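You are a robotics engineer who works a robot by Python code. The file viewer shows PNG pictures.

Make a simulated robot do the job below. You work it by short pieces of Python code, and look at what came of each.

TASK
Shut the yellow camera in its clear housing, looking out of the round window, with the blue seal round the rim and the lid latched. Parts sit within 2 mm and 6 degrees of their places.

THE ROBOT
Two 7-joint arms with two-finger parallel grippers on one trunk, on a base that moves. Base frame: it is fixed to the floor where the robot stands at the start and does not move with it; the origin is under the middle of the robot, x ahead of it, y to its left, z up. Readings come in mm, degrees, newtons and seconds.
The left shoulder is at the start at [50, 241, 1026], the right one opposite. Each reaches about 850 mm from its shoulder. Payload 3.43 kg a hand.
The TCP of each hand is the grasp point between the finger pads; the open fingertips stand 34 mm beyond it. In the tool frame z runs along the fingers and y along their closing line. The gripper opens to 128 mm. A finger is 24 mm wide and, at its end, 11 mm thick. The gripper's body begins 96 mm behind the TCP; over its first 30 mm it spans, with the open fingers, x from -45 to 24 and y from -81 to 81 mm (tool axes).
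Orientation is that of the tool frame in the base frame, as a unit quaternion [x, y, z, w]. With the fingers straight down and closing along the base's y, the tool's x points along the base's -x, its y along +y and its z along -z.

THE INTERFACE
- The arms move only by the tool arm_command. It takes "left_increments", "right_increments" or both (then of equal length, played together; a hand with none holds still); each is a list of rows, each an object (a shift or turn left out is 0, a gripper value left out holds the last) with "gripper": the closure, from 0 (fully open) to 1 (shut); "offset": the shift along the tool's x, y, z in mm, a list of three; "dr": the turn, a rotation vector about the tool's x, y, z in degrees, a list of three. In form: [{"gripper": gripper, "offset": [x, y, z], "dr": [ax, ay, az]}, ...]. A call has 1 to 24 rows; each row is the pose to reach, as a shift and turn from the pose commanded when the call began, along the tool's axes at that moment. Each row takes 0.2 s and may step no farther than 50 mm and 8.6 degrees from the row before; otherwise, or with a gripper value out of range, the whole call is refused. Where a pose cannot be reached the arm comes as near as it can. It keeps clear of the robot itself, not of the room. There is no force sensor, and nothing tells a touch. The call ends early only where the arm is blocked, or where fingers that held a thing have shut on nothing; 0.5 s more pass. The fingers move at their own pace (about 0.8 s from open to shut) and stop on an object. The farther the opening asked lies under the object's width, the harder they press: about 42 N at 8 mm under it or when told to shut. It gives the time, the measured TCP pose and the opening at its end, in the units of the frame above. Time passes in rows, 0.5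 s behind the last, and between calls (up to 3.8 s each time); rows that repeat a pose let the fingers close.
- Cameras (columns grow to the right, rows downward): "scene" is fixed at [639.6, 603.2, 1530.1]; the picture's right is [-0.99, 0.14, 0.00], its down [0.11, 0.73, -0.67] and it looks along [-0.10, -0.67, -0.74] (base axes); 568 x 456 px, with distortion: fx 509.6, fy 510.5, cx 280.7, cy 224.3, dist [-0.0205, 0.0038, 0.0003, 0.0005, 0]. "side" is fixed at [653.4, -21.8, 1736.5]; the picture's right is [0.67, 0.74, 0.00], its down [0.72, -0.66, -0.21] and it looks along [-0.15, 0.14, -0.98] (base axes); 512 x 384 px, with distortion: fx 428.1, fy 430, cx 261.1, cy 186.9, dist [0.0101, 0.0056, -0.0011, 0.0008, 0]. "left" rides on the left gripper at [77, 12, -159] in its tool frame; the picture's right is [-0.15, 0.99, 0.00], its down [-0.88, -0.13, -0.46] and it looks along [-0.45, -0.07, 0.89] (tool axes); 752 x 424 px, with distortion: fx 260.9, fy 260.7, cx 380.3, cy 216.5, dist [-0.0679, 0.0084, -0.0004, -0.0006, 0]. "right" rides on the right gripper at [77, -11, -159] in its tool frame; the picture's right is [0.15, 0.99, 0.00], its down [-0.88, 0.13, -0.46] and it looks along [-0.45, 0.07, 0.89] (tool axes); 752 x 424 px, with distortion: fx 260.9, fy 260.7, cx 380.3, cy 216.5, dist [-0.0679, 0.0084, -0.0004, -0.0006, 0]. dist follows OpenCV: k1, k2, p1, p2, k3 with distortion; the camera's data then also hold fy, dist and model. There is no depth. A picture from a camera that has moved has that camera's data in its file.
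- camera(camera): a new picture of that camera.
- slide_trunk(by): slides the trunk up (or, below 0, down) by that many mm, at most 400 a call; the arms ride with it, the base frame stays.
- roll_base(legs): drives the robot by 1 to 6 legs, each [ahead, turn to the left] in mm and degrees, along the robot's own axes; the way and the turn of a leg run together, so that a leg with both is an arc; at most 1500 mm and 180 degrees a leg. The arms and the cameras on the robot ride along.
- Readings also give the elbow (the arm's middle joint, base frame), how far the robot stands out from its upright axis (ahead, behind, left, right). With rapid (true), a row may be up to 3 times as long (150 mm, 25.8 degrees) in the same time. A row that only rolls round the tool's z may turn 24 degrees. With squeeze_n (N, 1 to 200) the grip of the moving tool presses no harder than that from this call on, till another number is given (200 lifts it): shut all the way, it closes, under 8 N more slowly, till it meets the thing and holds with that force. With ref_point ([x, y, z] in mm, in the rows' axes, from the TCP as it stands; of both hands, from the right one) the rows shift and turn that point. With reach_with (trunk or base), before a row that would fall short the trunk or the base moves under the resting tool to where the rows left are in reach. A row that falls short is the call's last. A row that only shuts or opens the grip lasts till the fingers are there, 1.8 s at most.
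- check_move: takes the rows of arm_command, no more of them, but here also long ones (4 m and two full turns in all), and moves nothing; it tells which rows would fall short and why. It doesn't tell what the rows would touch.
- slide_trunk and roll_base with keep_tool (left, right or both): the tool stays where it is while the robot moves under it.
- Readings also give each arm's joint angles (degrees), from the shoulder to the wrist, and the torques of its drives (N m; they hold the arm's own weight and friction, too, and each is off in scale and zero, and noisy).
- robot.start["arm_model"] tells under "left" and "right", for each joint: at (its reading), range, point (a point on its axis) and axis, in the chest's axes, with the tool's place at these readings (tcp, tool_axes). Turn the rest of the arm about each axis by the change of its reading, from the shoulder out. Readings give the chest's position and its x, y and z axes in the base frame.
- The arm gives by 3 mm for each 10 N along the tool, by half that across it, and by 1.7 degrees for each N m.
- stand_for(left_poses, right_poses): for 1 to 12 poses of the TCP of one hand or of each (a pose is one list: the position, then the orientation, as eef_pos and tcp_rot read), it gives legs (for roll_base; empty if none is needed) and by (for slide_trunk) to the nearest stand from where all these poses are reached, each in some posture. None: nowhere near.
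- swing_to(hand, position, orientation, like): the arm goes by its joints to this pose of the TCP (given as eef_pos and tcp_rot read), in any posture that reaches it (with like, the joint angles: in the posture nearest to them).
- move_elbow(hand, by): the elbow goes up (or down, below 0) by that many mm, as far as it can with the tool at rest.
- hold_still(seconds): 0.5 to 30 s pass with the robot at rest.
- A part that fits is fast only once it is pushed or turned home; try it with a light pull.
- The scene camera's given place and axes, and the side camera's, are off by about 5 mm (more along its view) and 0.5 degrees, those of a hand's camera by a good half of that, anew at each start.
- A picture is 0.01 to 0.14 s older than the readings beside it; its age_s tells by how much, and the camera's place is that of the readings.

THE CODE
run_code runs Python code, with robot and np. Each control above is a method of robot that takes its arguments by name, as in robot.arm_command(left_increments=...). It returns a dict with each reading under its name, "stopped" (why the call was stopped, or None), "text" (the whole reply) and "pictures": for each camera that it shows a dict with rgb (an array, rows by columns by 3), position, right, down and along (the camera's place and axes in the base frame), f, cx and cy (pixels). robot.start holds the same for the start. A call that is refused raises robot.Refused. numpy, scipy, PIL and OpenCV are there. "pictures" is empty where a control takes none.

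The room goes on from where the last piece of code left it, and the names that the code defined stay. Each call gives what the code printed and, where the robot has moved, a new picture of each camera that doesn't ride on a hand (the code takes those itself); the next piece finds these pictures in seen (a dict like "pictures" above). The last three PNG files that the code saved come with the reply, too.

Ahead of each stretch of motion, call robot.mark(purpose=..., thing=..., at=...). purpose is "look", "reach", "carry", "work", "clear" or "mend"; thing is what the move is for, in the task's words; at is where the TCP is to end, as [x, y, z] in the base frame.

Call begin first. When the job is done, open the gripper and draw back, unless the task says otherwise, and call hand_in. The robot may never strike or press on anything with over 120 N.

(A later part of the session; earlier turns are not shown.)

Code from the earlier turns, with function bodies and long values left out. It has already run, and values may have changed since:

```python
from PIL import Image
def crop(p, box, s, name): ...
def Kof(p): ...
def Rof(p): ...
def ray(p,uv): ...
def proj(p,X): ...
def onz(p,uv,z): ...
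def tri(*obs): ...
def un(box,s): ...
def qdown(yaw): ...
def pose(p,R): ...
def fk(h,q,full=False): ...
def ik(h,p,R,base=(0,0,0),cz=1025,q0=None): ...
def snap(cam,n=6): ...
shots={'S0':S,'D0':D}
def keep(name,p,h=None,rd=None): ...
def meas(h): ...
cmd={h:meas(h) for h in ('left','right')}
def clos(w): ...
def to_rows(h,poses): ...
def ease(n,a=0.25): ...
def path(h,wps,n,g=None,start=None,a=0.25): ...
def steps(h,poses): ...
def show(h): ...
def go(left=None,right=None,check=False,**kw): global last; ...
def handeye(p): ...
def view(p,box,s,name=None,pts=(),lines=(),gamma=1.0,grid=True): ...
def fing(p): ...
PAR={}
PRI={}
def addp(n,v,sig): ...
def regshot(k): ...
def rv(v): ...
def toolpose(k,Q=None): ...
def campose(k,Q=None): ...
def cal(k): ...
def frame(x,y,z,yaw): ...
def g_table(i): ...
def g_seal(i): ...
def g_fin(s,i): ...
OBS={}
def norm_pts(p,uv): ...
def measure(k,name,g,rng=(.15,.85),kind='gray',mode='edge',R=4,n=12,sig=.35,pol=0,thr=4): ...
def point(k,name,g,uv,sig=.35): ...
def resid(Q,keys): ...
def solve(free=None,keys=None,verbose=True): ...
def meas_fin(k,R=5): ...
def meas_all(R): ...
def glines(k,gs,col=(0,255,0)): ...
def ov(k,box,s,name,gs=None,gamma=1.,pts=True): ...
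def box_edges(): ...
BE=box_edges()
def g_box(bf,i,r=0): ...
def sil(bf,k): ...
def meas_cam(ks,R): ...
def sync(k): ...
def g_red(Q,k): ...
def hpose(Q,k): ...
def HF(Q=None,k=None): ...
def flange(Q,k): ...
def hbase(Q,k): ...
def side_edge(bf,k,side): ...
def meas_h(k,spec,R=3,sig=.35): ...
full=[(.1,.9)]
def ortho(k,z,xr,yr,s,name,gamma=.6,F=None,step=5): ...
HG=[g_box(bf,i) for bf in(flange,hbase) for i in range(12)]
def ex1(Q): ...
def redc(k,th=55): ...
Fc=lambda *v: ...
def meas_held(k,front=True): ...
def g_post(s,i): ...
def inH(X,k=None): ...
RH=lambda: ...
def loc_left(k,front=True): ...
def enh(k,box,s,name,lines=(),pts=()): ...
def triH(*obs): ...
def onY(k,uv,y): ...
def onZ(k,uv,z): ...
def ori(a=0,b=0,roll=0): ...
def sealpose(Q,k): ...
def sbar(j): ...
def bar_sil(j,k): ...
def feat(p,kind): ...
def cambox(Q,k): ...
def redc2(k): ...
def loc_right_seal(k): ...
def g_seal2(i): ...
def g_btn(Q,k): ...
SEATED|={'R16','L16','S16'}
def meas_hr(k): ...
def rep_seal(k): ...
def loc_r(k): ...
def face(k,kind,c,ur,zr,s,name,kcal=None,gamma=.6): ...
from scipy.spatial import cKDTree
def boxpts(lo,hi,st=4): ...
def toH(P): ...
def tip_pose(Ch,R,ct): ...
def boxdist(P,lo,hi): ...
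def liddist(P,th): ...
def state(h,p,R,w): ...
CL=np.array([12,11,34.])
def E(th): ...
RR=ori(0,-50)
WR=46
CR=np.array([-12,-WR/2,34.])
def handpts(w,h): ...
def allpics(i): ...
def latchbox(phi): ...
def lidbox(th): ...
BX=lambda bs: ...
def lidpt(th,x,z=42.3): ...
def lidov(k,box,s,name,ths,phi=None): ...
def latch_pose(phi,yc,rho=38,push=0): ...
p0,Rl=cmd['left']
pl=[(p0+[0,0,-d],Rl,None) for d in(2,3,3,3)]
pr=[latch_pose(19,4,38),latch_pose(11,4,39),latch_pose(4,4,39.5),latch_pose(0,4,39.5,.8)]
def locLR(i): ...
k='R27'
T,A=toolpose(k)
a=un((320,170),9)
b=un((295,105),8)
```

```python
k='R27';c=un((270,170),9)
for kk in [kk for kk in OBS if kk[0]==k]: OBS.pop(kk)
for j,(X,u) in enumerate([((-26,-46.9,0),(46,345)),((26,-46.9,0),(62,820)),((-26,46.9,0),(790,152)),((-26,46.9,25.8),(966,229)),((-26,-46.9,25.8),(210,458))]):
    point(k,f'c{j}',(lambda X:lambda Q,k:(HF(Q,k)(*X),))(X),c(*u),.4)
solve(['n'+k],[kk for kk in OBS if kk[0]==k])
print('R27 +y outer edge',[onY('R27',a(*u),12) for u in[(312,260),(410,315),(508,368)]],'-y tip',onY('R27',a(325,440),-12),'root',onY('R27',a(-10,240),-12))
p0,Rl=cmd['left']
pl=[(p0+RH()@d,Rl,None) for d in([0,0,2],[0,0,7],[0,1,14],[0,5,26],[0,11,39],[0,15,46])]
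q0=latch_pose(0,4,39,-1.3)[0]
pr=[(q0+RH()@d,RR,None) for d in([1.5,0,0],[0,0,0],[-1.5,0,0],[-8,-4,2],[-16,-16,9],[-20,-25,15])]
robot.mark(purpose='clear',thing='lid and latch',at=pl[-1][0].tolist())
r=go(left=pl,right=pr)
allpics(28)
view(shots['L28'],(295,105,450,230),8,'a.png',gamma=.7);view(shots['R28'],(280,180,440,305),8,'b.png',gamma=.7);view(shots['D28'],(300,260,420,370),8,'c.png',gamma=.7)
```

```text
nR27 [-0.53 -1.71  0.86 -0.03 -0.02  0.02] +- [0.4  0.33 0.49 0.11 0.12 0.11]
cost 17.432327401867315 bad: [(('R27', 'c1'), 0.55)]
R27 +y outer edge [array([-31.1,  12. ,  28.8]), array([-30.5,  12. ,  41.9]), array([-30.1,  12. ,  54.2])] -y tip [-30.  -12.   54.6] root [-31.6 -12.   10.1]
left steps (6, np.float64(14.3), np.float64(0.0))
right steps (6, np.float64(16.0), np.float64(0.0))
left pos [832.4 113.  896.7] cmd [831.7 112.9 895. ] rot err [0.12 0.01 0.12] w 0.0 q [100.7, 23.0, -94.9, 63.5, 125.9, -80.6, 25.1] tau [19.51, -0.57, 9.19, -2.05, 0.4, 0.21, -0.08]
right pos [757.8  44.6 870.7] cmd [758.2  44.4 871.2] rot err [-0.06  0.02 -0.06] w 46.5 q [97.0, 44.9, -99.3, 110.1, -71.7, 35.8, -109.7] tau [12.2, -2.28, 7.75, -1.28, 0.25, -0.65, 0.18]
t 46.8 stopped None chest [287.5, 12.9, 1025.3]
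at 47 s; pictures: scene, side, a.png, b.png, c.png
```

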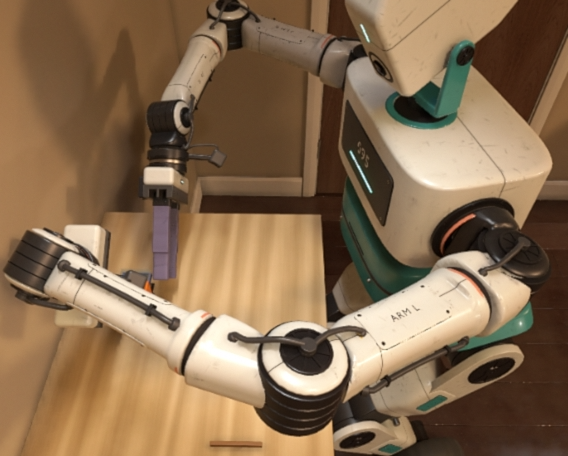

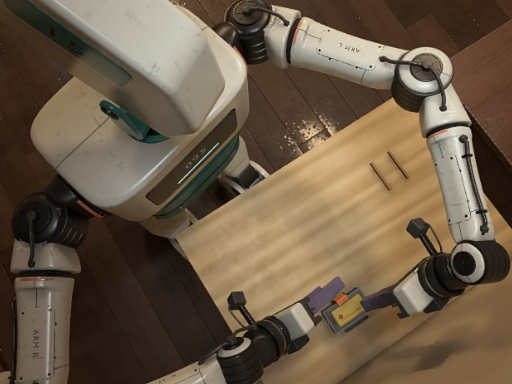

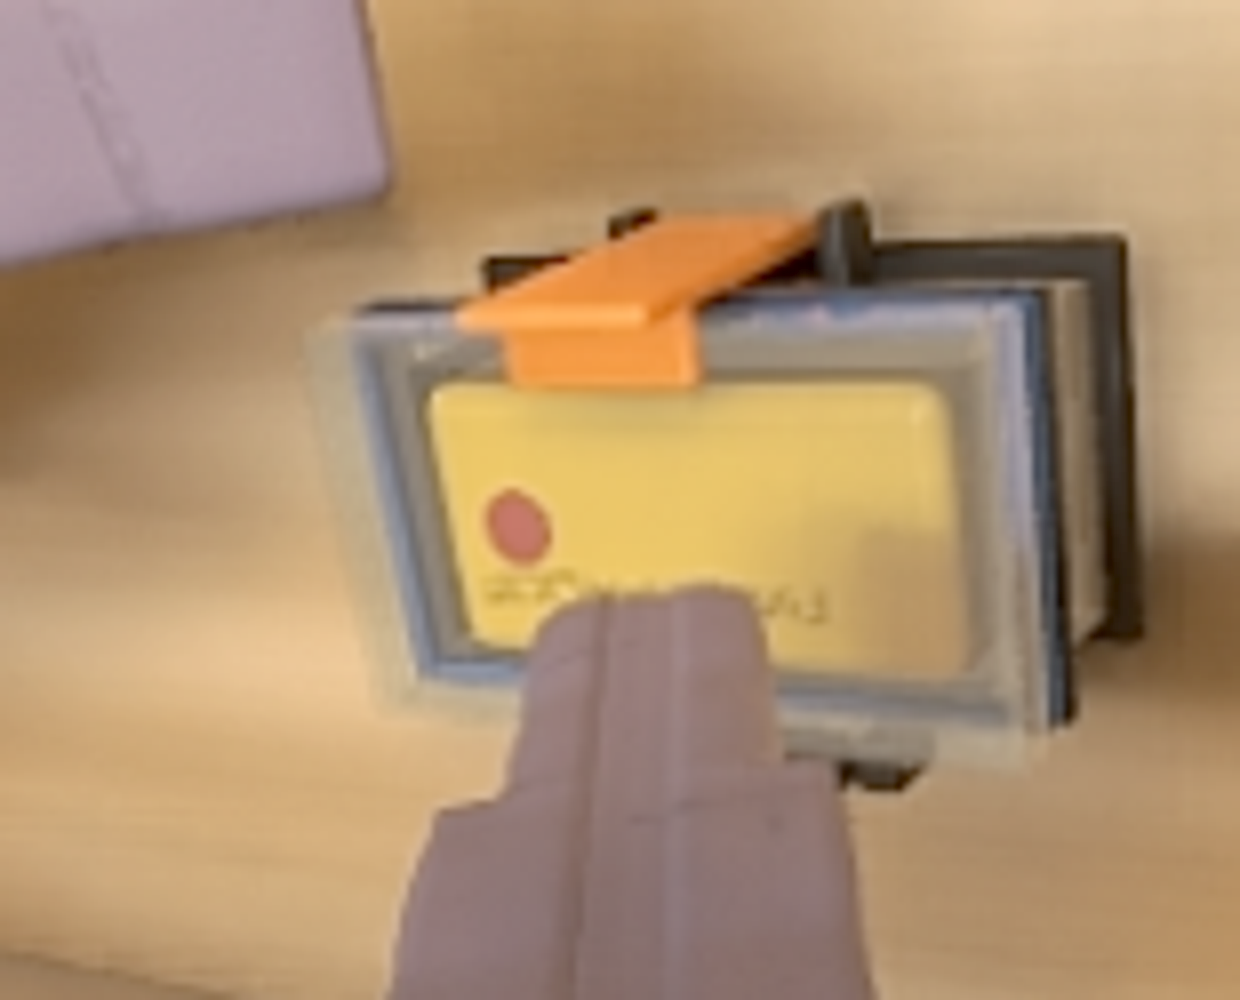

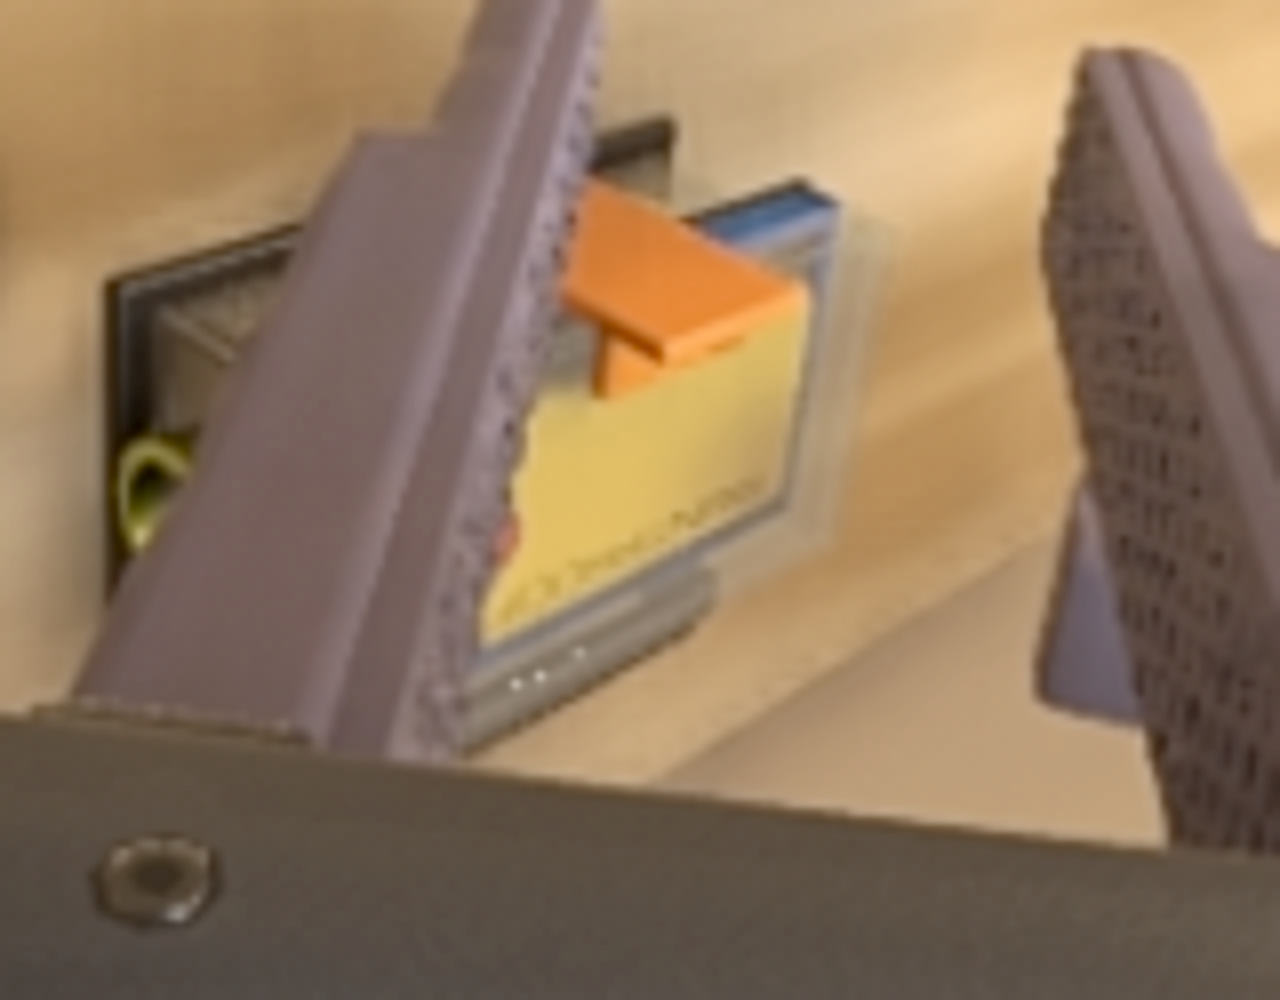

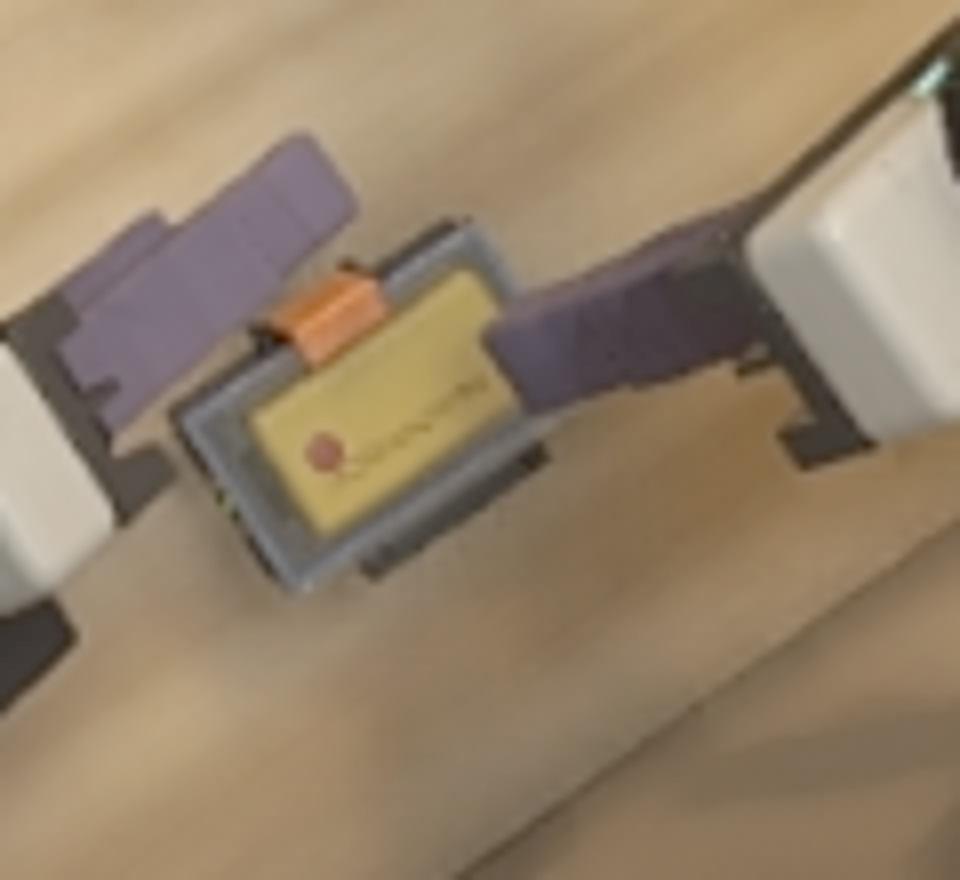

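```python
locLR(28);b=un((295,105),8)
print('L28 latch edge',[onY('L28',b(*u),12) for u in[(815,215),(642,305)]],'hook tip',onY('L28',b(693,389),12),'lid corners',onY('L28',b(305,325),-47),onY('L28',b(378,715),-47))
n=8
pl=path('left',[([730,240,975],ori(12,28))],n,a=.4);pr=path('right',[([690,-70,975],ori(0,-35))],n,a=.4)
pl=[(p,R,128 if i>=2 else None) for i,(p,R,g) in enumerate(pl)];pr=[(p,R,128 if i>=2 else None) for i,(p,R,g) in enumerate(pr)]
for i in range(n):
    A_=np.vstack(state('left',*pl[i][:2],128 if i else 0));B_=np.vstack(state('right',*pr[i][:2],128 if i else WR))
    v=(boxdist(A_,(-32,-47,0),(35,47,56)),boxdist(B_,(-32,-47,0),(35,47,56)),B_[:,2].min(),cKDTree(A_).query(B_)[0].min());assert min(v)>12,(i,v)
go(left=pl,right=pr,check=True)
robot.mark(purpose='clear',thing='housing',at=pl[-1][0].tolist())
r=go(left=pl,right=pr)
allpics(29);SEATED|={'S29','D29'}
print('button',triH(*[(k,redc2(k)) for k in['L28','S29','D29']]))
ov('S29',(95,255,180,335),12,'a.png',[],gamma=.7);ov('D29',(310,270,390,345),12,'b.png',[],gamma=.7);Image.fromarray(shots['R29']['rgb']).save('c.png')
```

```text
left corner [-12.    38.84  82.15] a-c [-0.04 -0.23  2.46]
right corner [-50.45 -20.92  51.18] a-c [-0.52  0.43 -0.17]
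L28 latch edge [array([-31.8,  12. ,  12. ]), array([-30.9,  12. ,  53.5])] hook tip [-19.5  12.   45.6] lid corners [-26.5 -47.   40.6] [ 26.4 -47.   42.9]
left steps (8, np.float64(35.5), np.float64(2.4))
right steps (8, np.float64(33.0), np.float64(2.9))
every row is in reach
left steps (8, np.float64(35.5), np.float64(2.4))
right steps (8, np.float64(33.0), np.float64(2.9))
left pos [730.7 242.2 975.8] cmd [730. 240. 975.] rot err [-0.17 -0.22 -0.18] w 128.1 q [112.1, 57.0, -91.4, 98.0, 123.8, -81.4, 26.8] tau [14.0, -2.48, 9.86, -2.57, 0.29, 0.51, -0.1]
right pos [691.1 -69.7 977.3] cmd [690. -70. 975.] rot err [ 0.11 -0.15  0.21] w 128.3 q [116.3, 59.5, -91.9, 119.2, -59.1, 67.5, -105.3] tau [9.75, -4.05, 6.02, -2.8, 0.28, -0.4, 0.19]
t 48.8 stopped None chest [287.5, 12.9, 1025.6]
button (array([ -0.2, -19.5,  39.8]), [0.4, 0.6, 0.5])
at 49 s; pictures: scene, side, a.png, b.png, c.png
```

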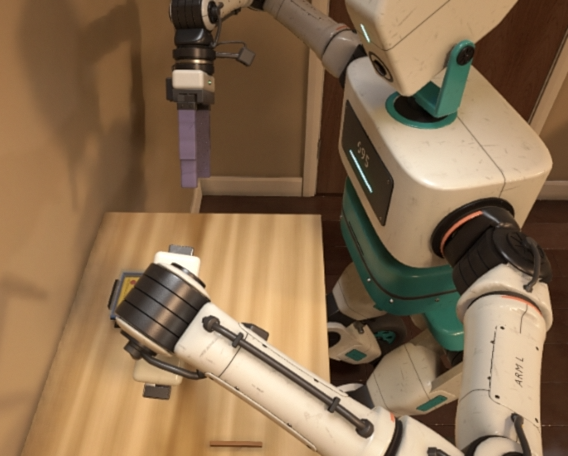

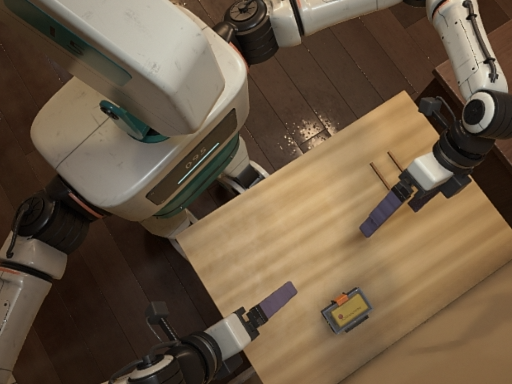

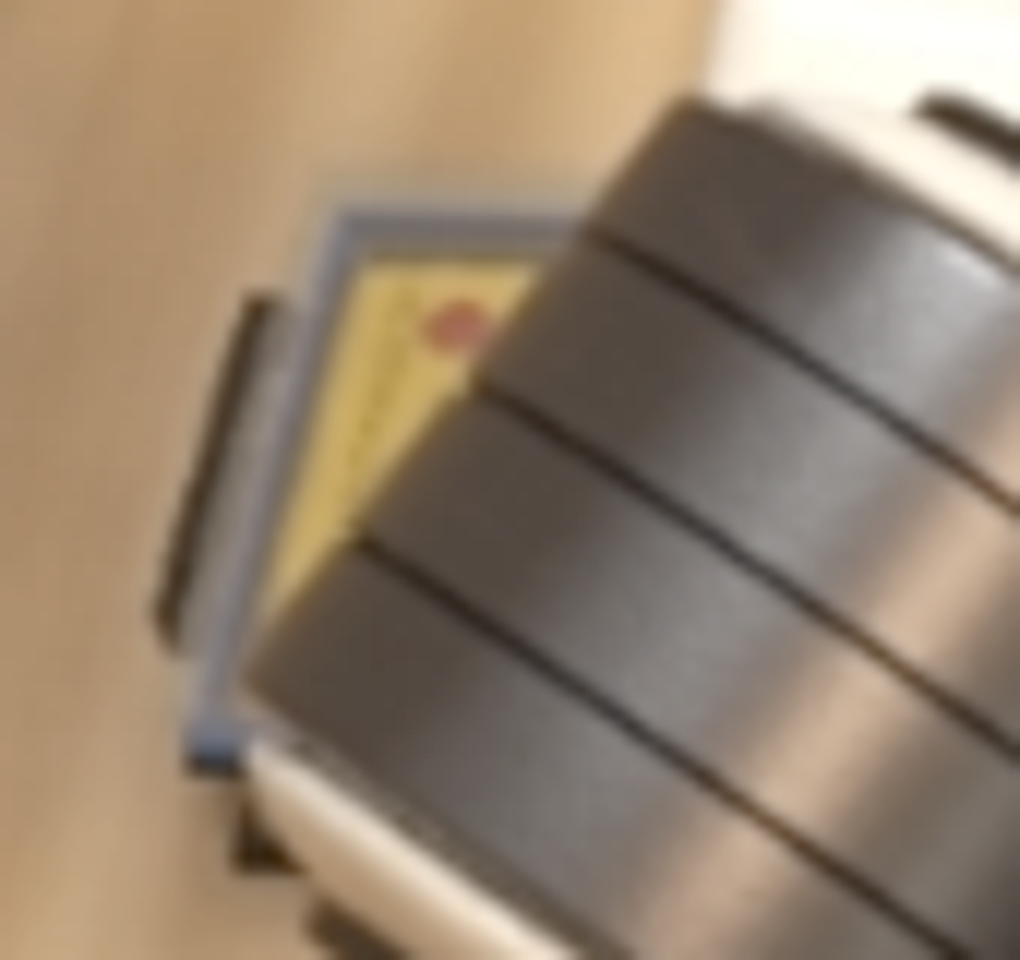

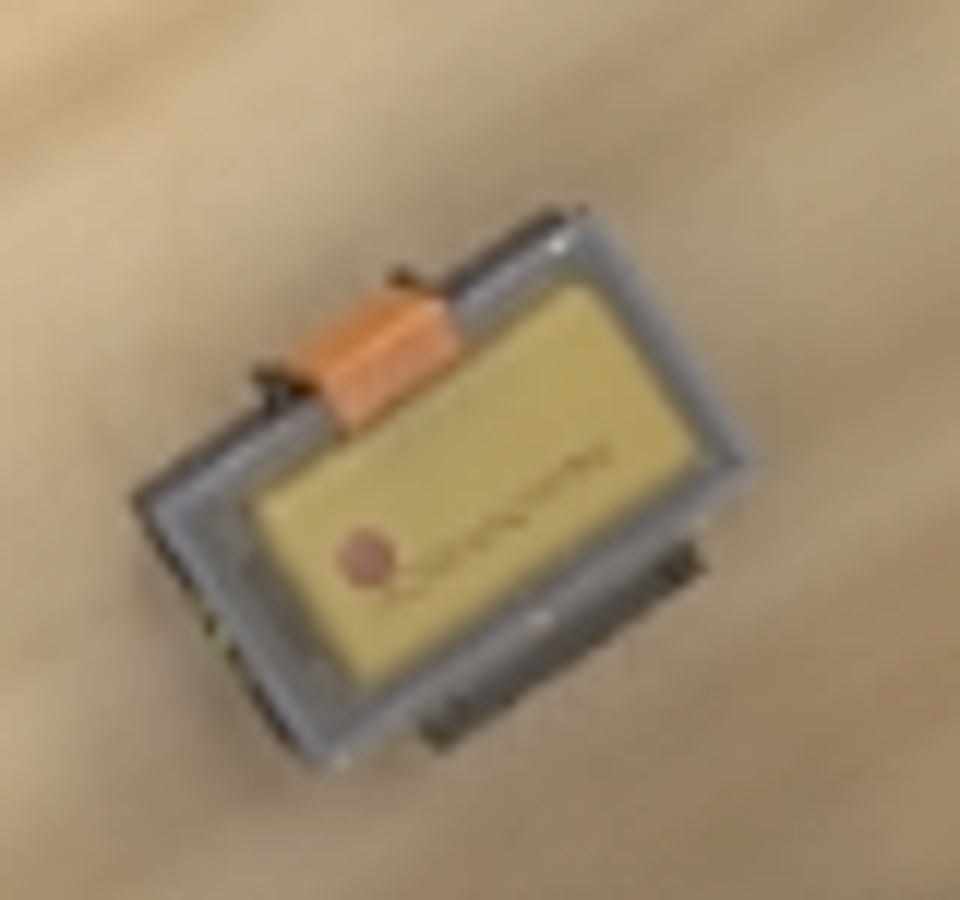

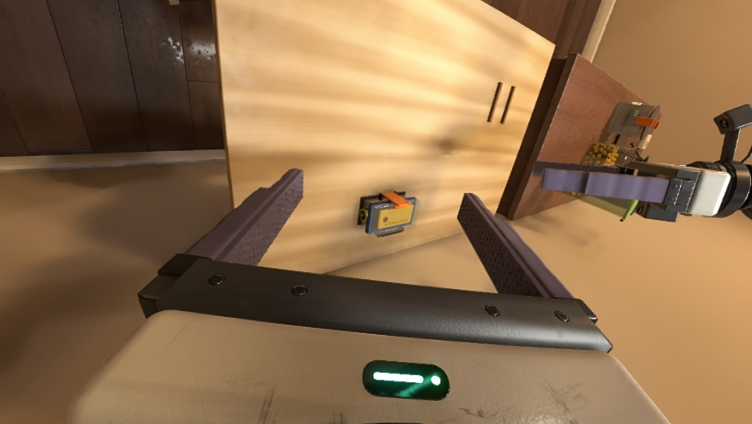

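Request:
hand_in()

```text
Handed in.
```

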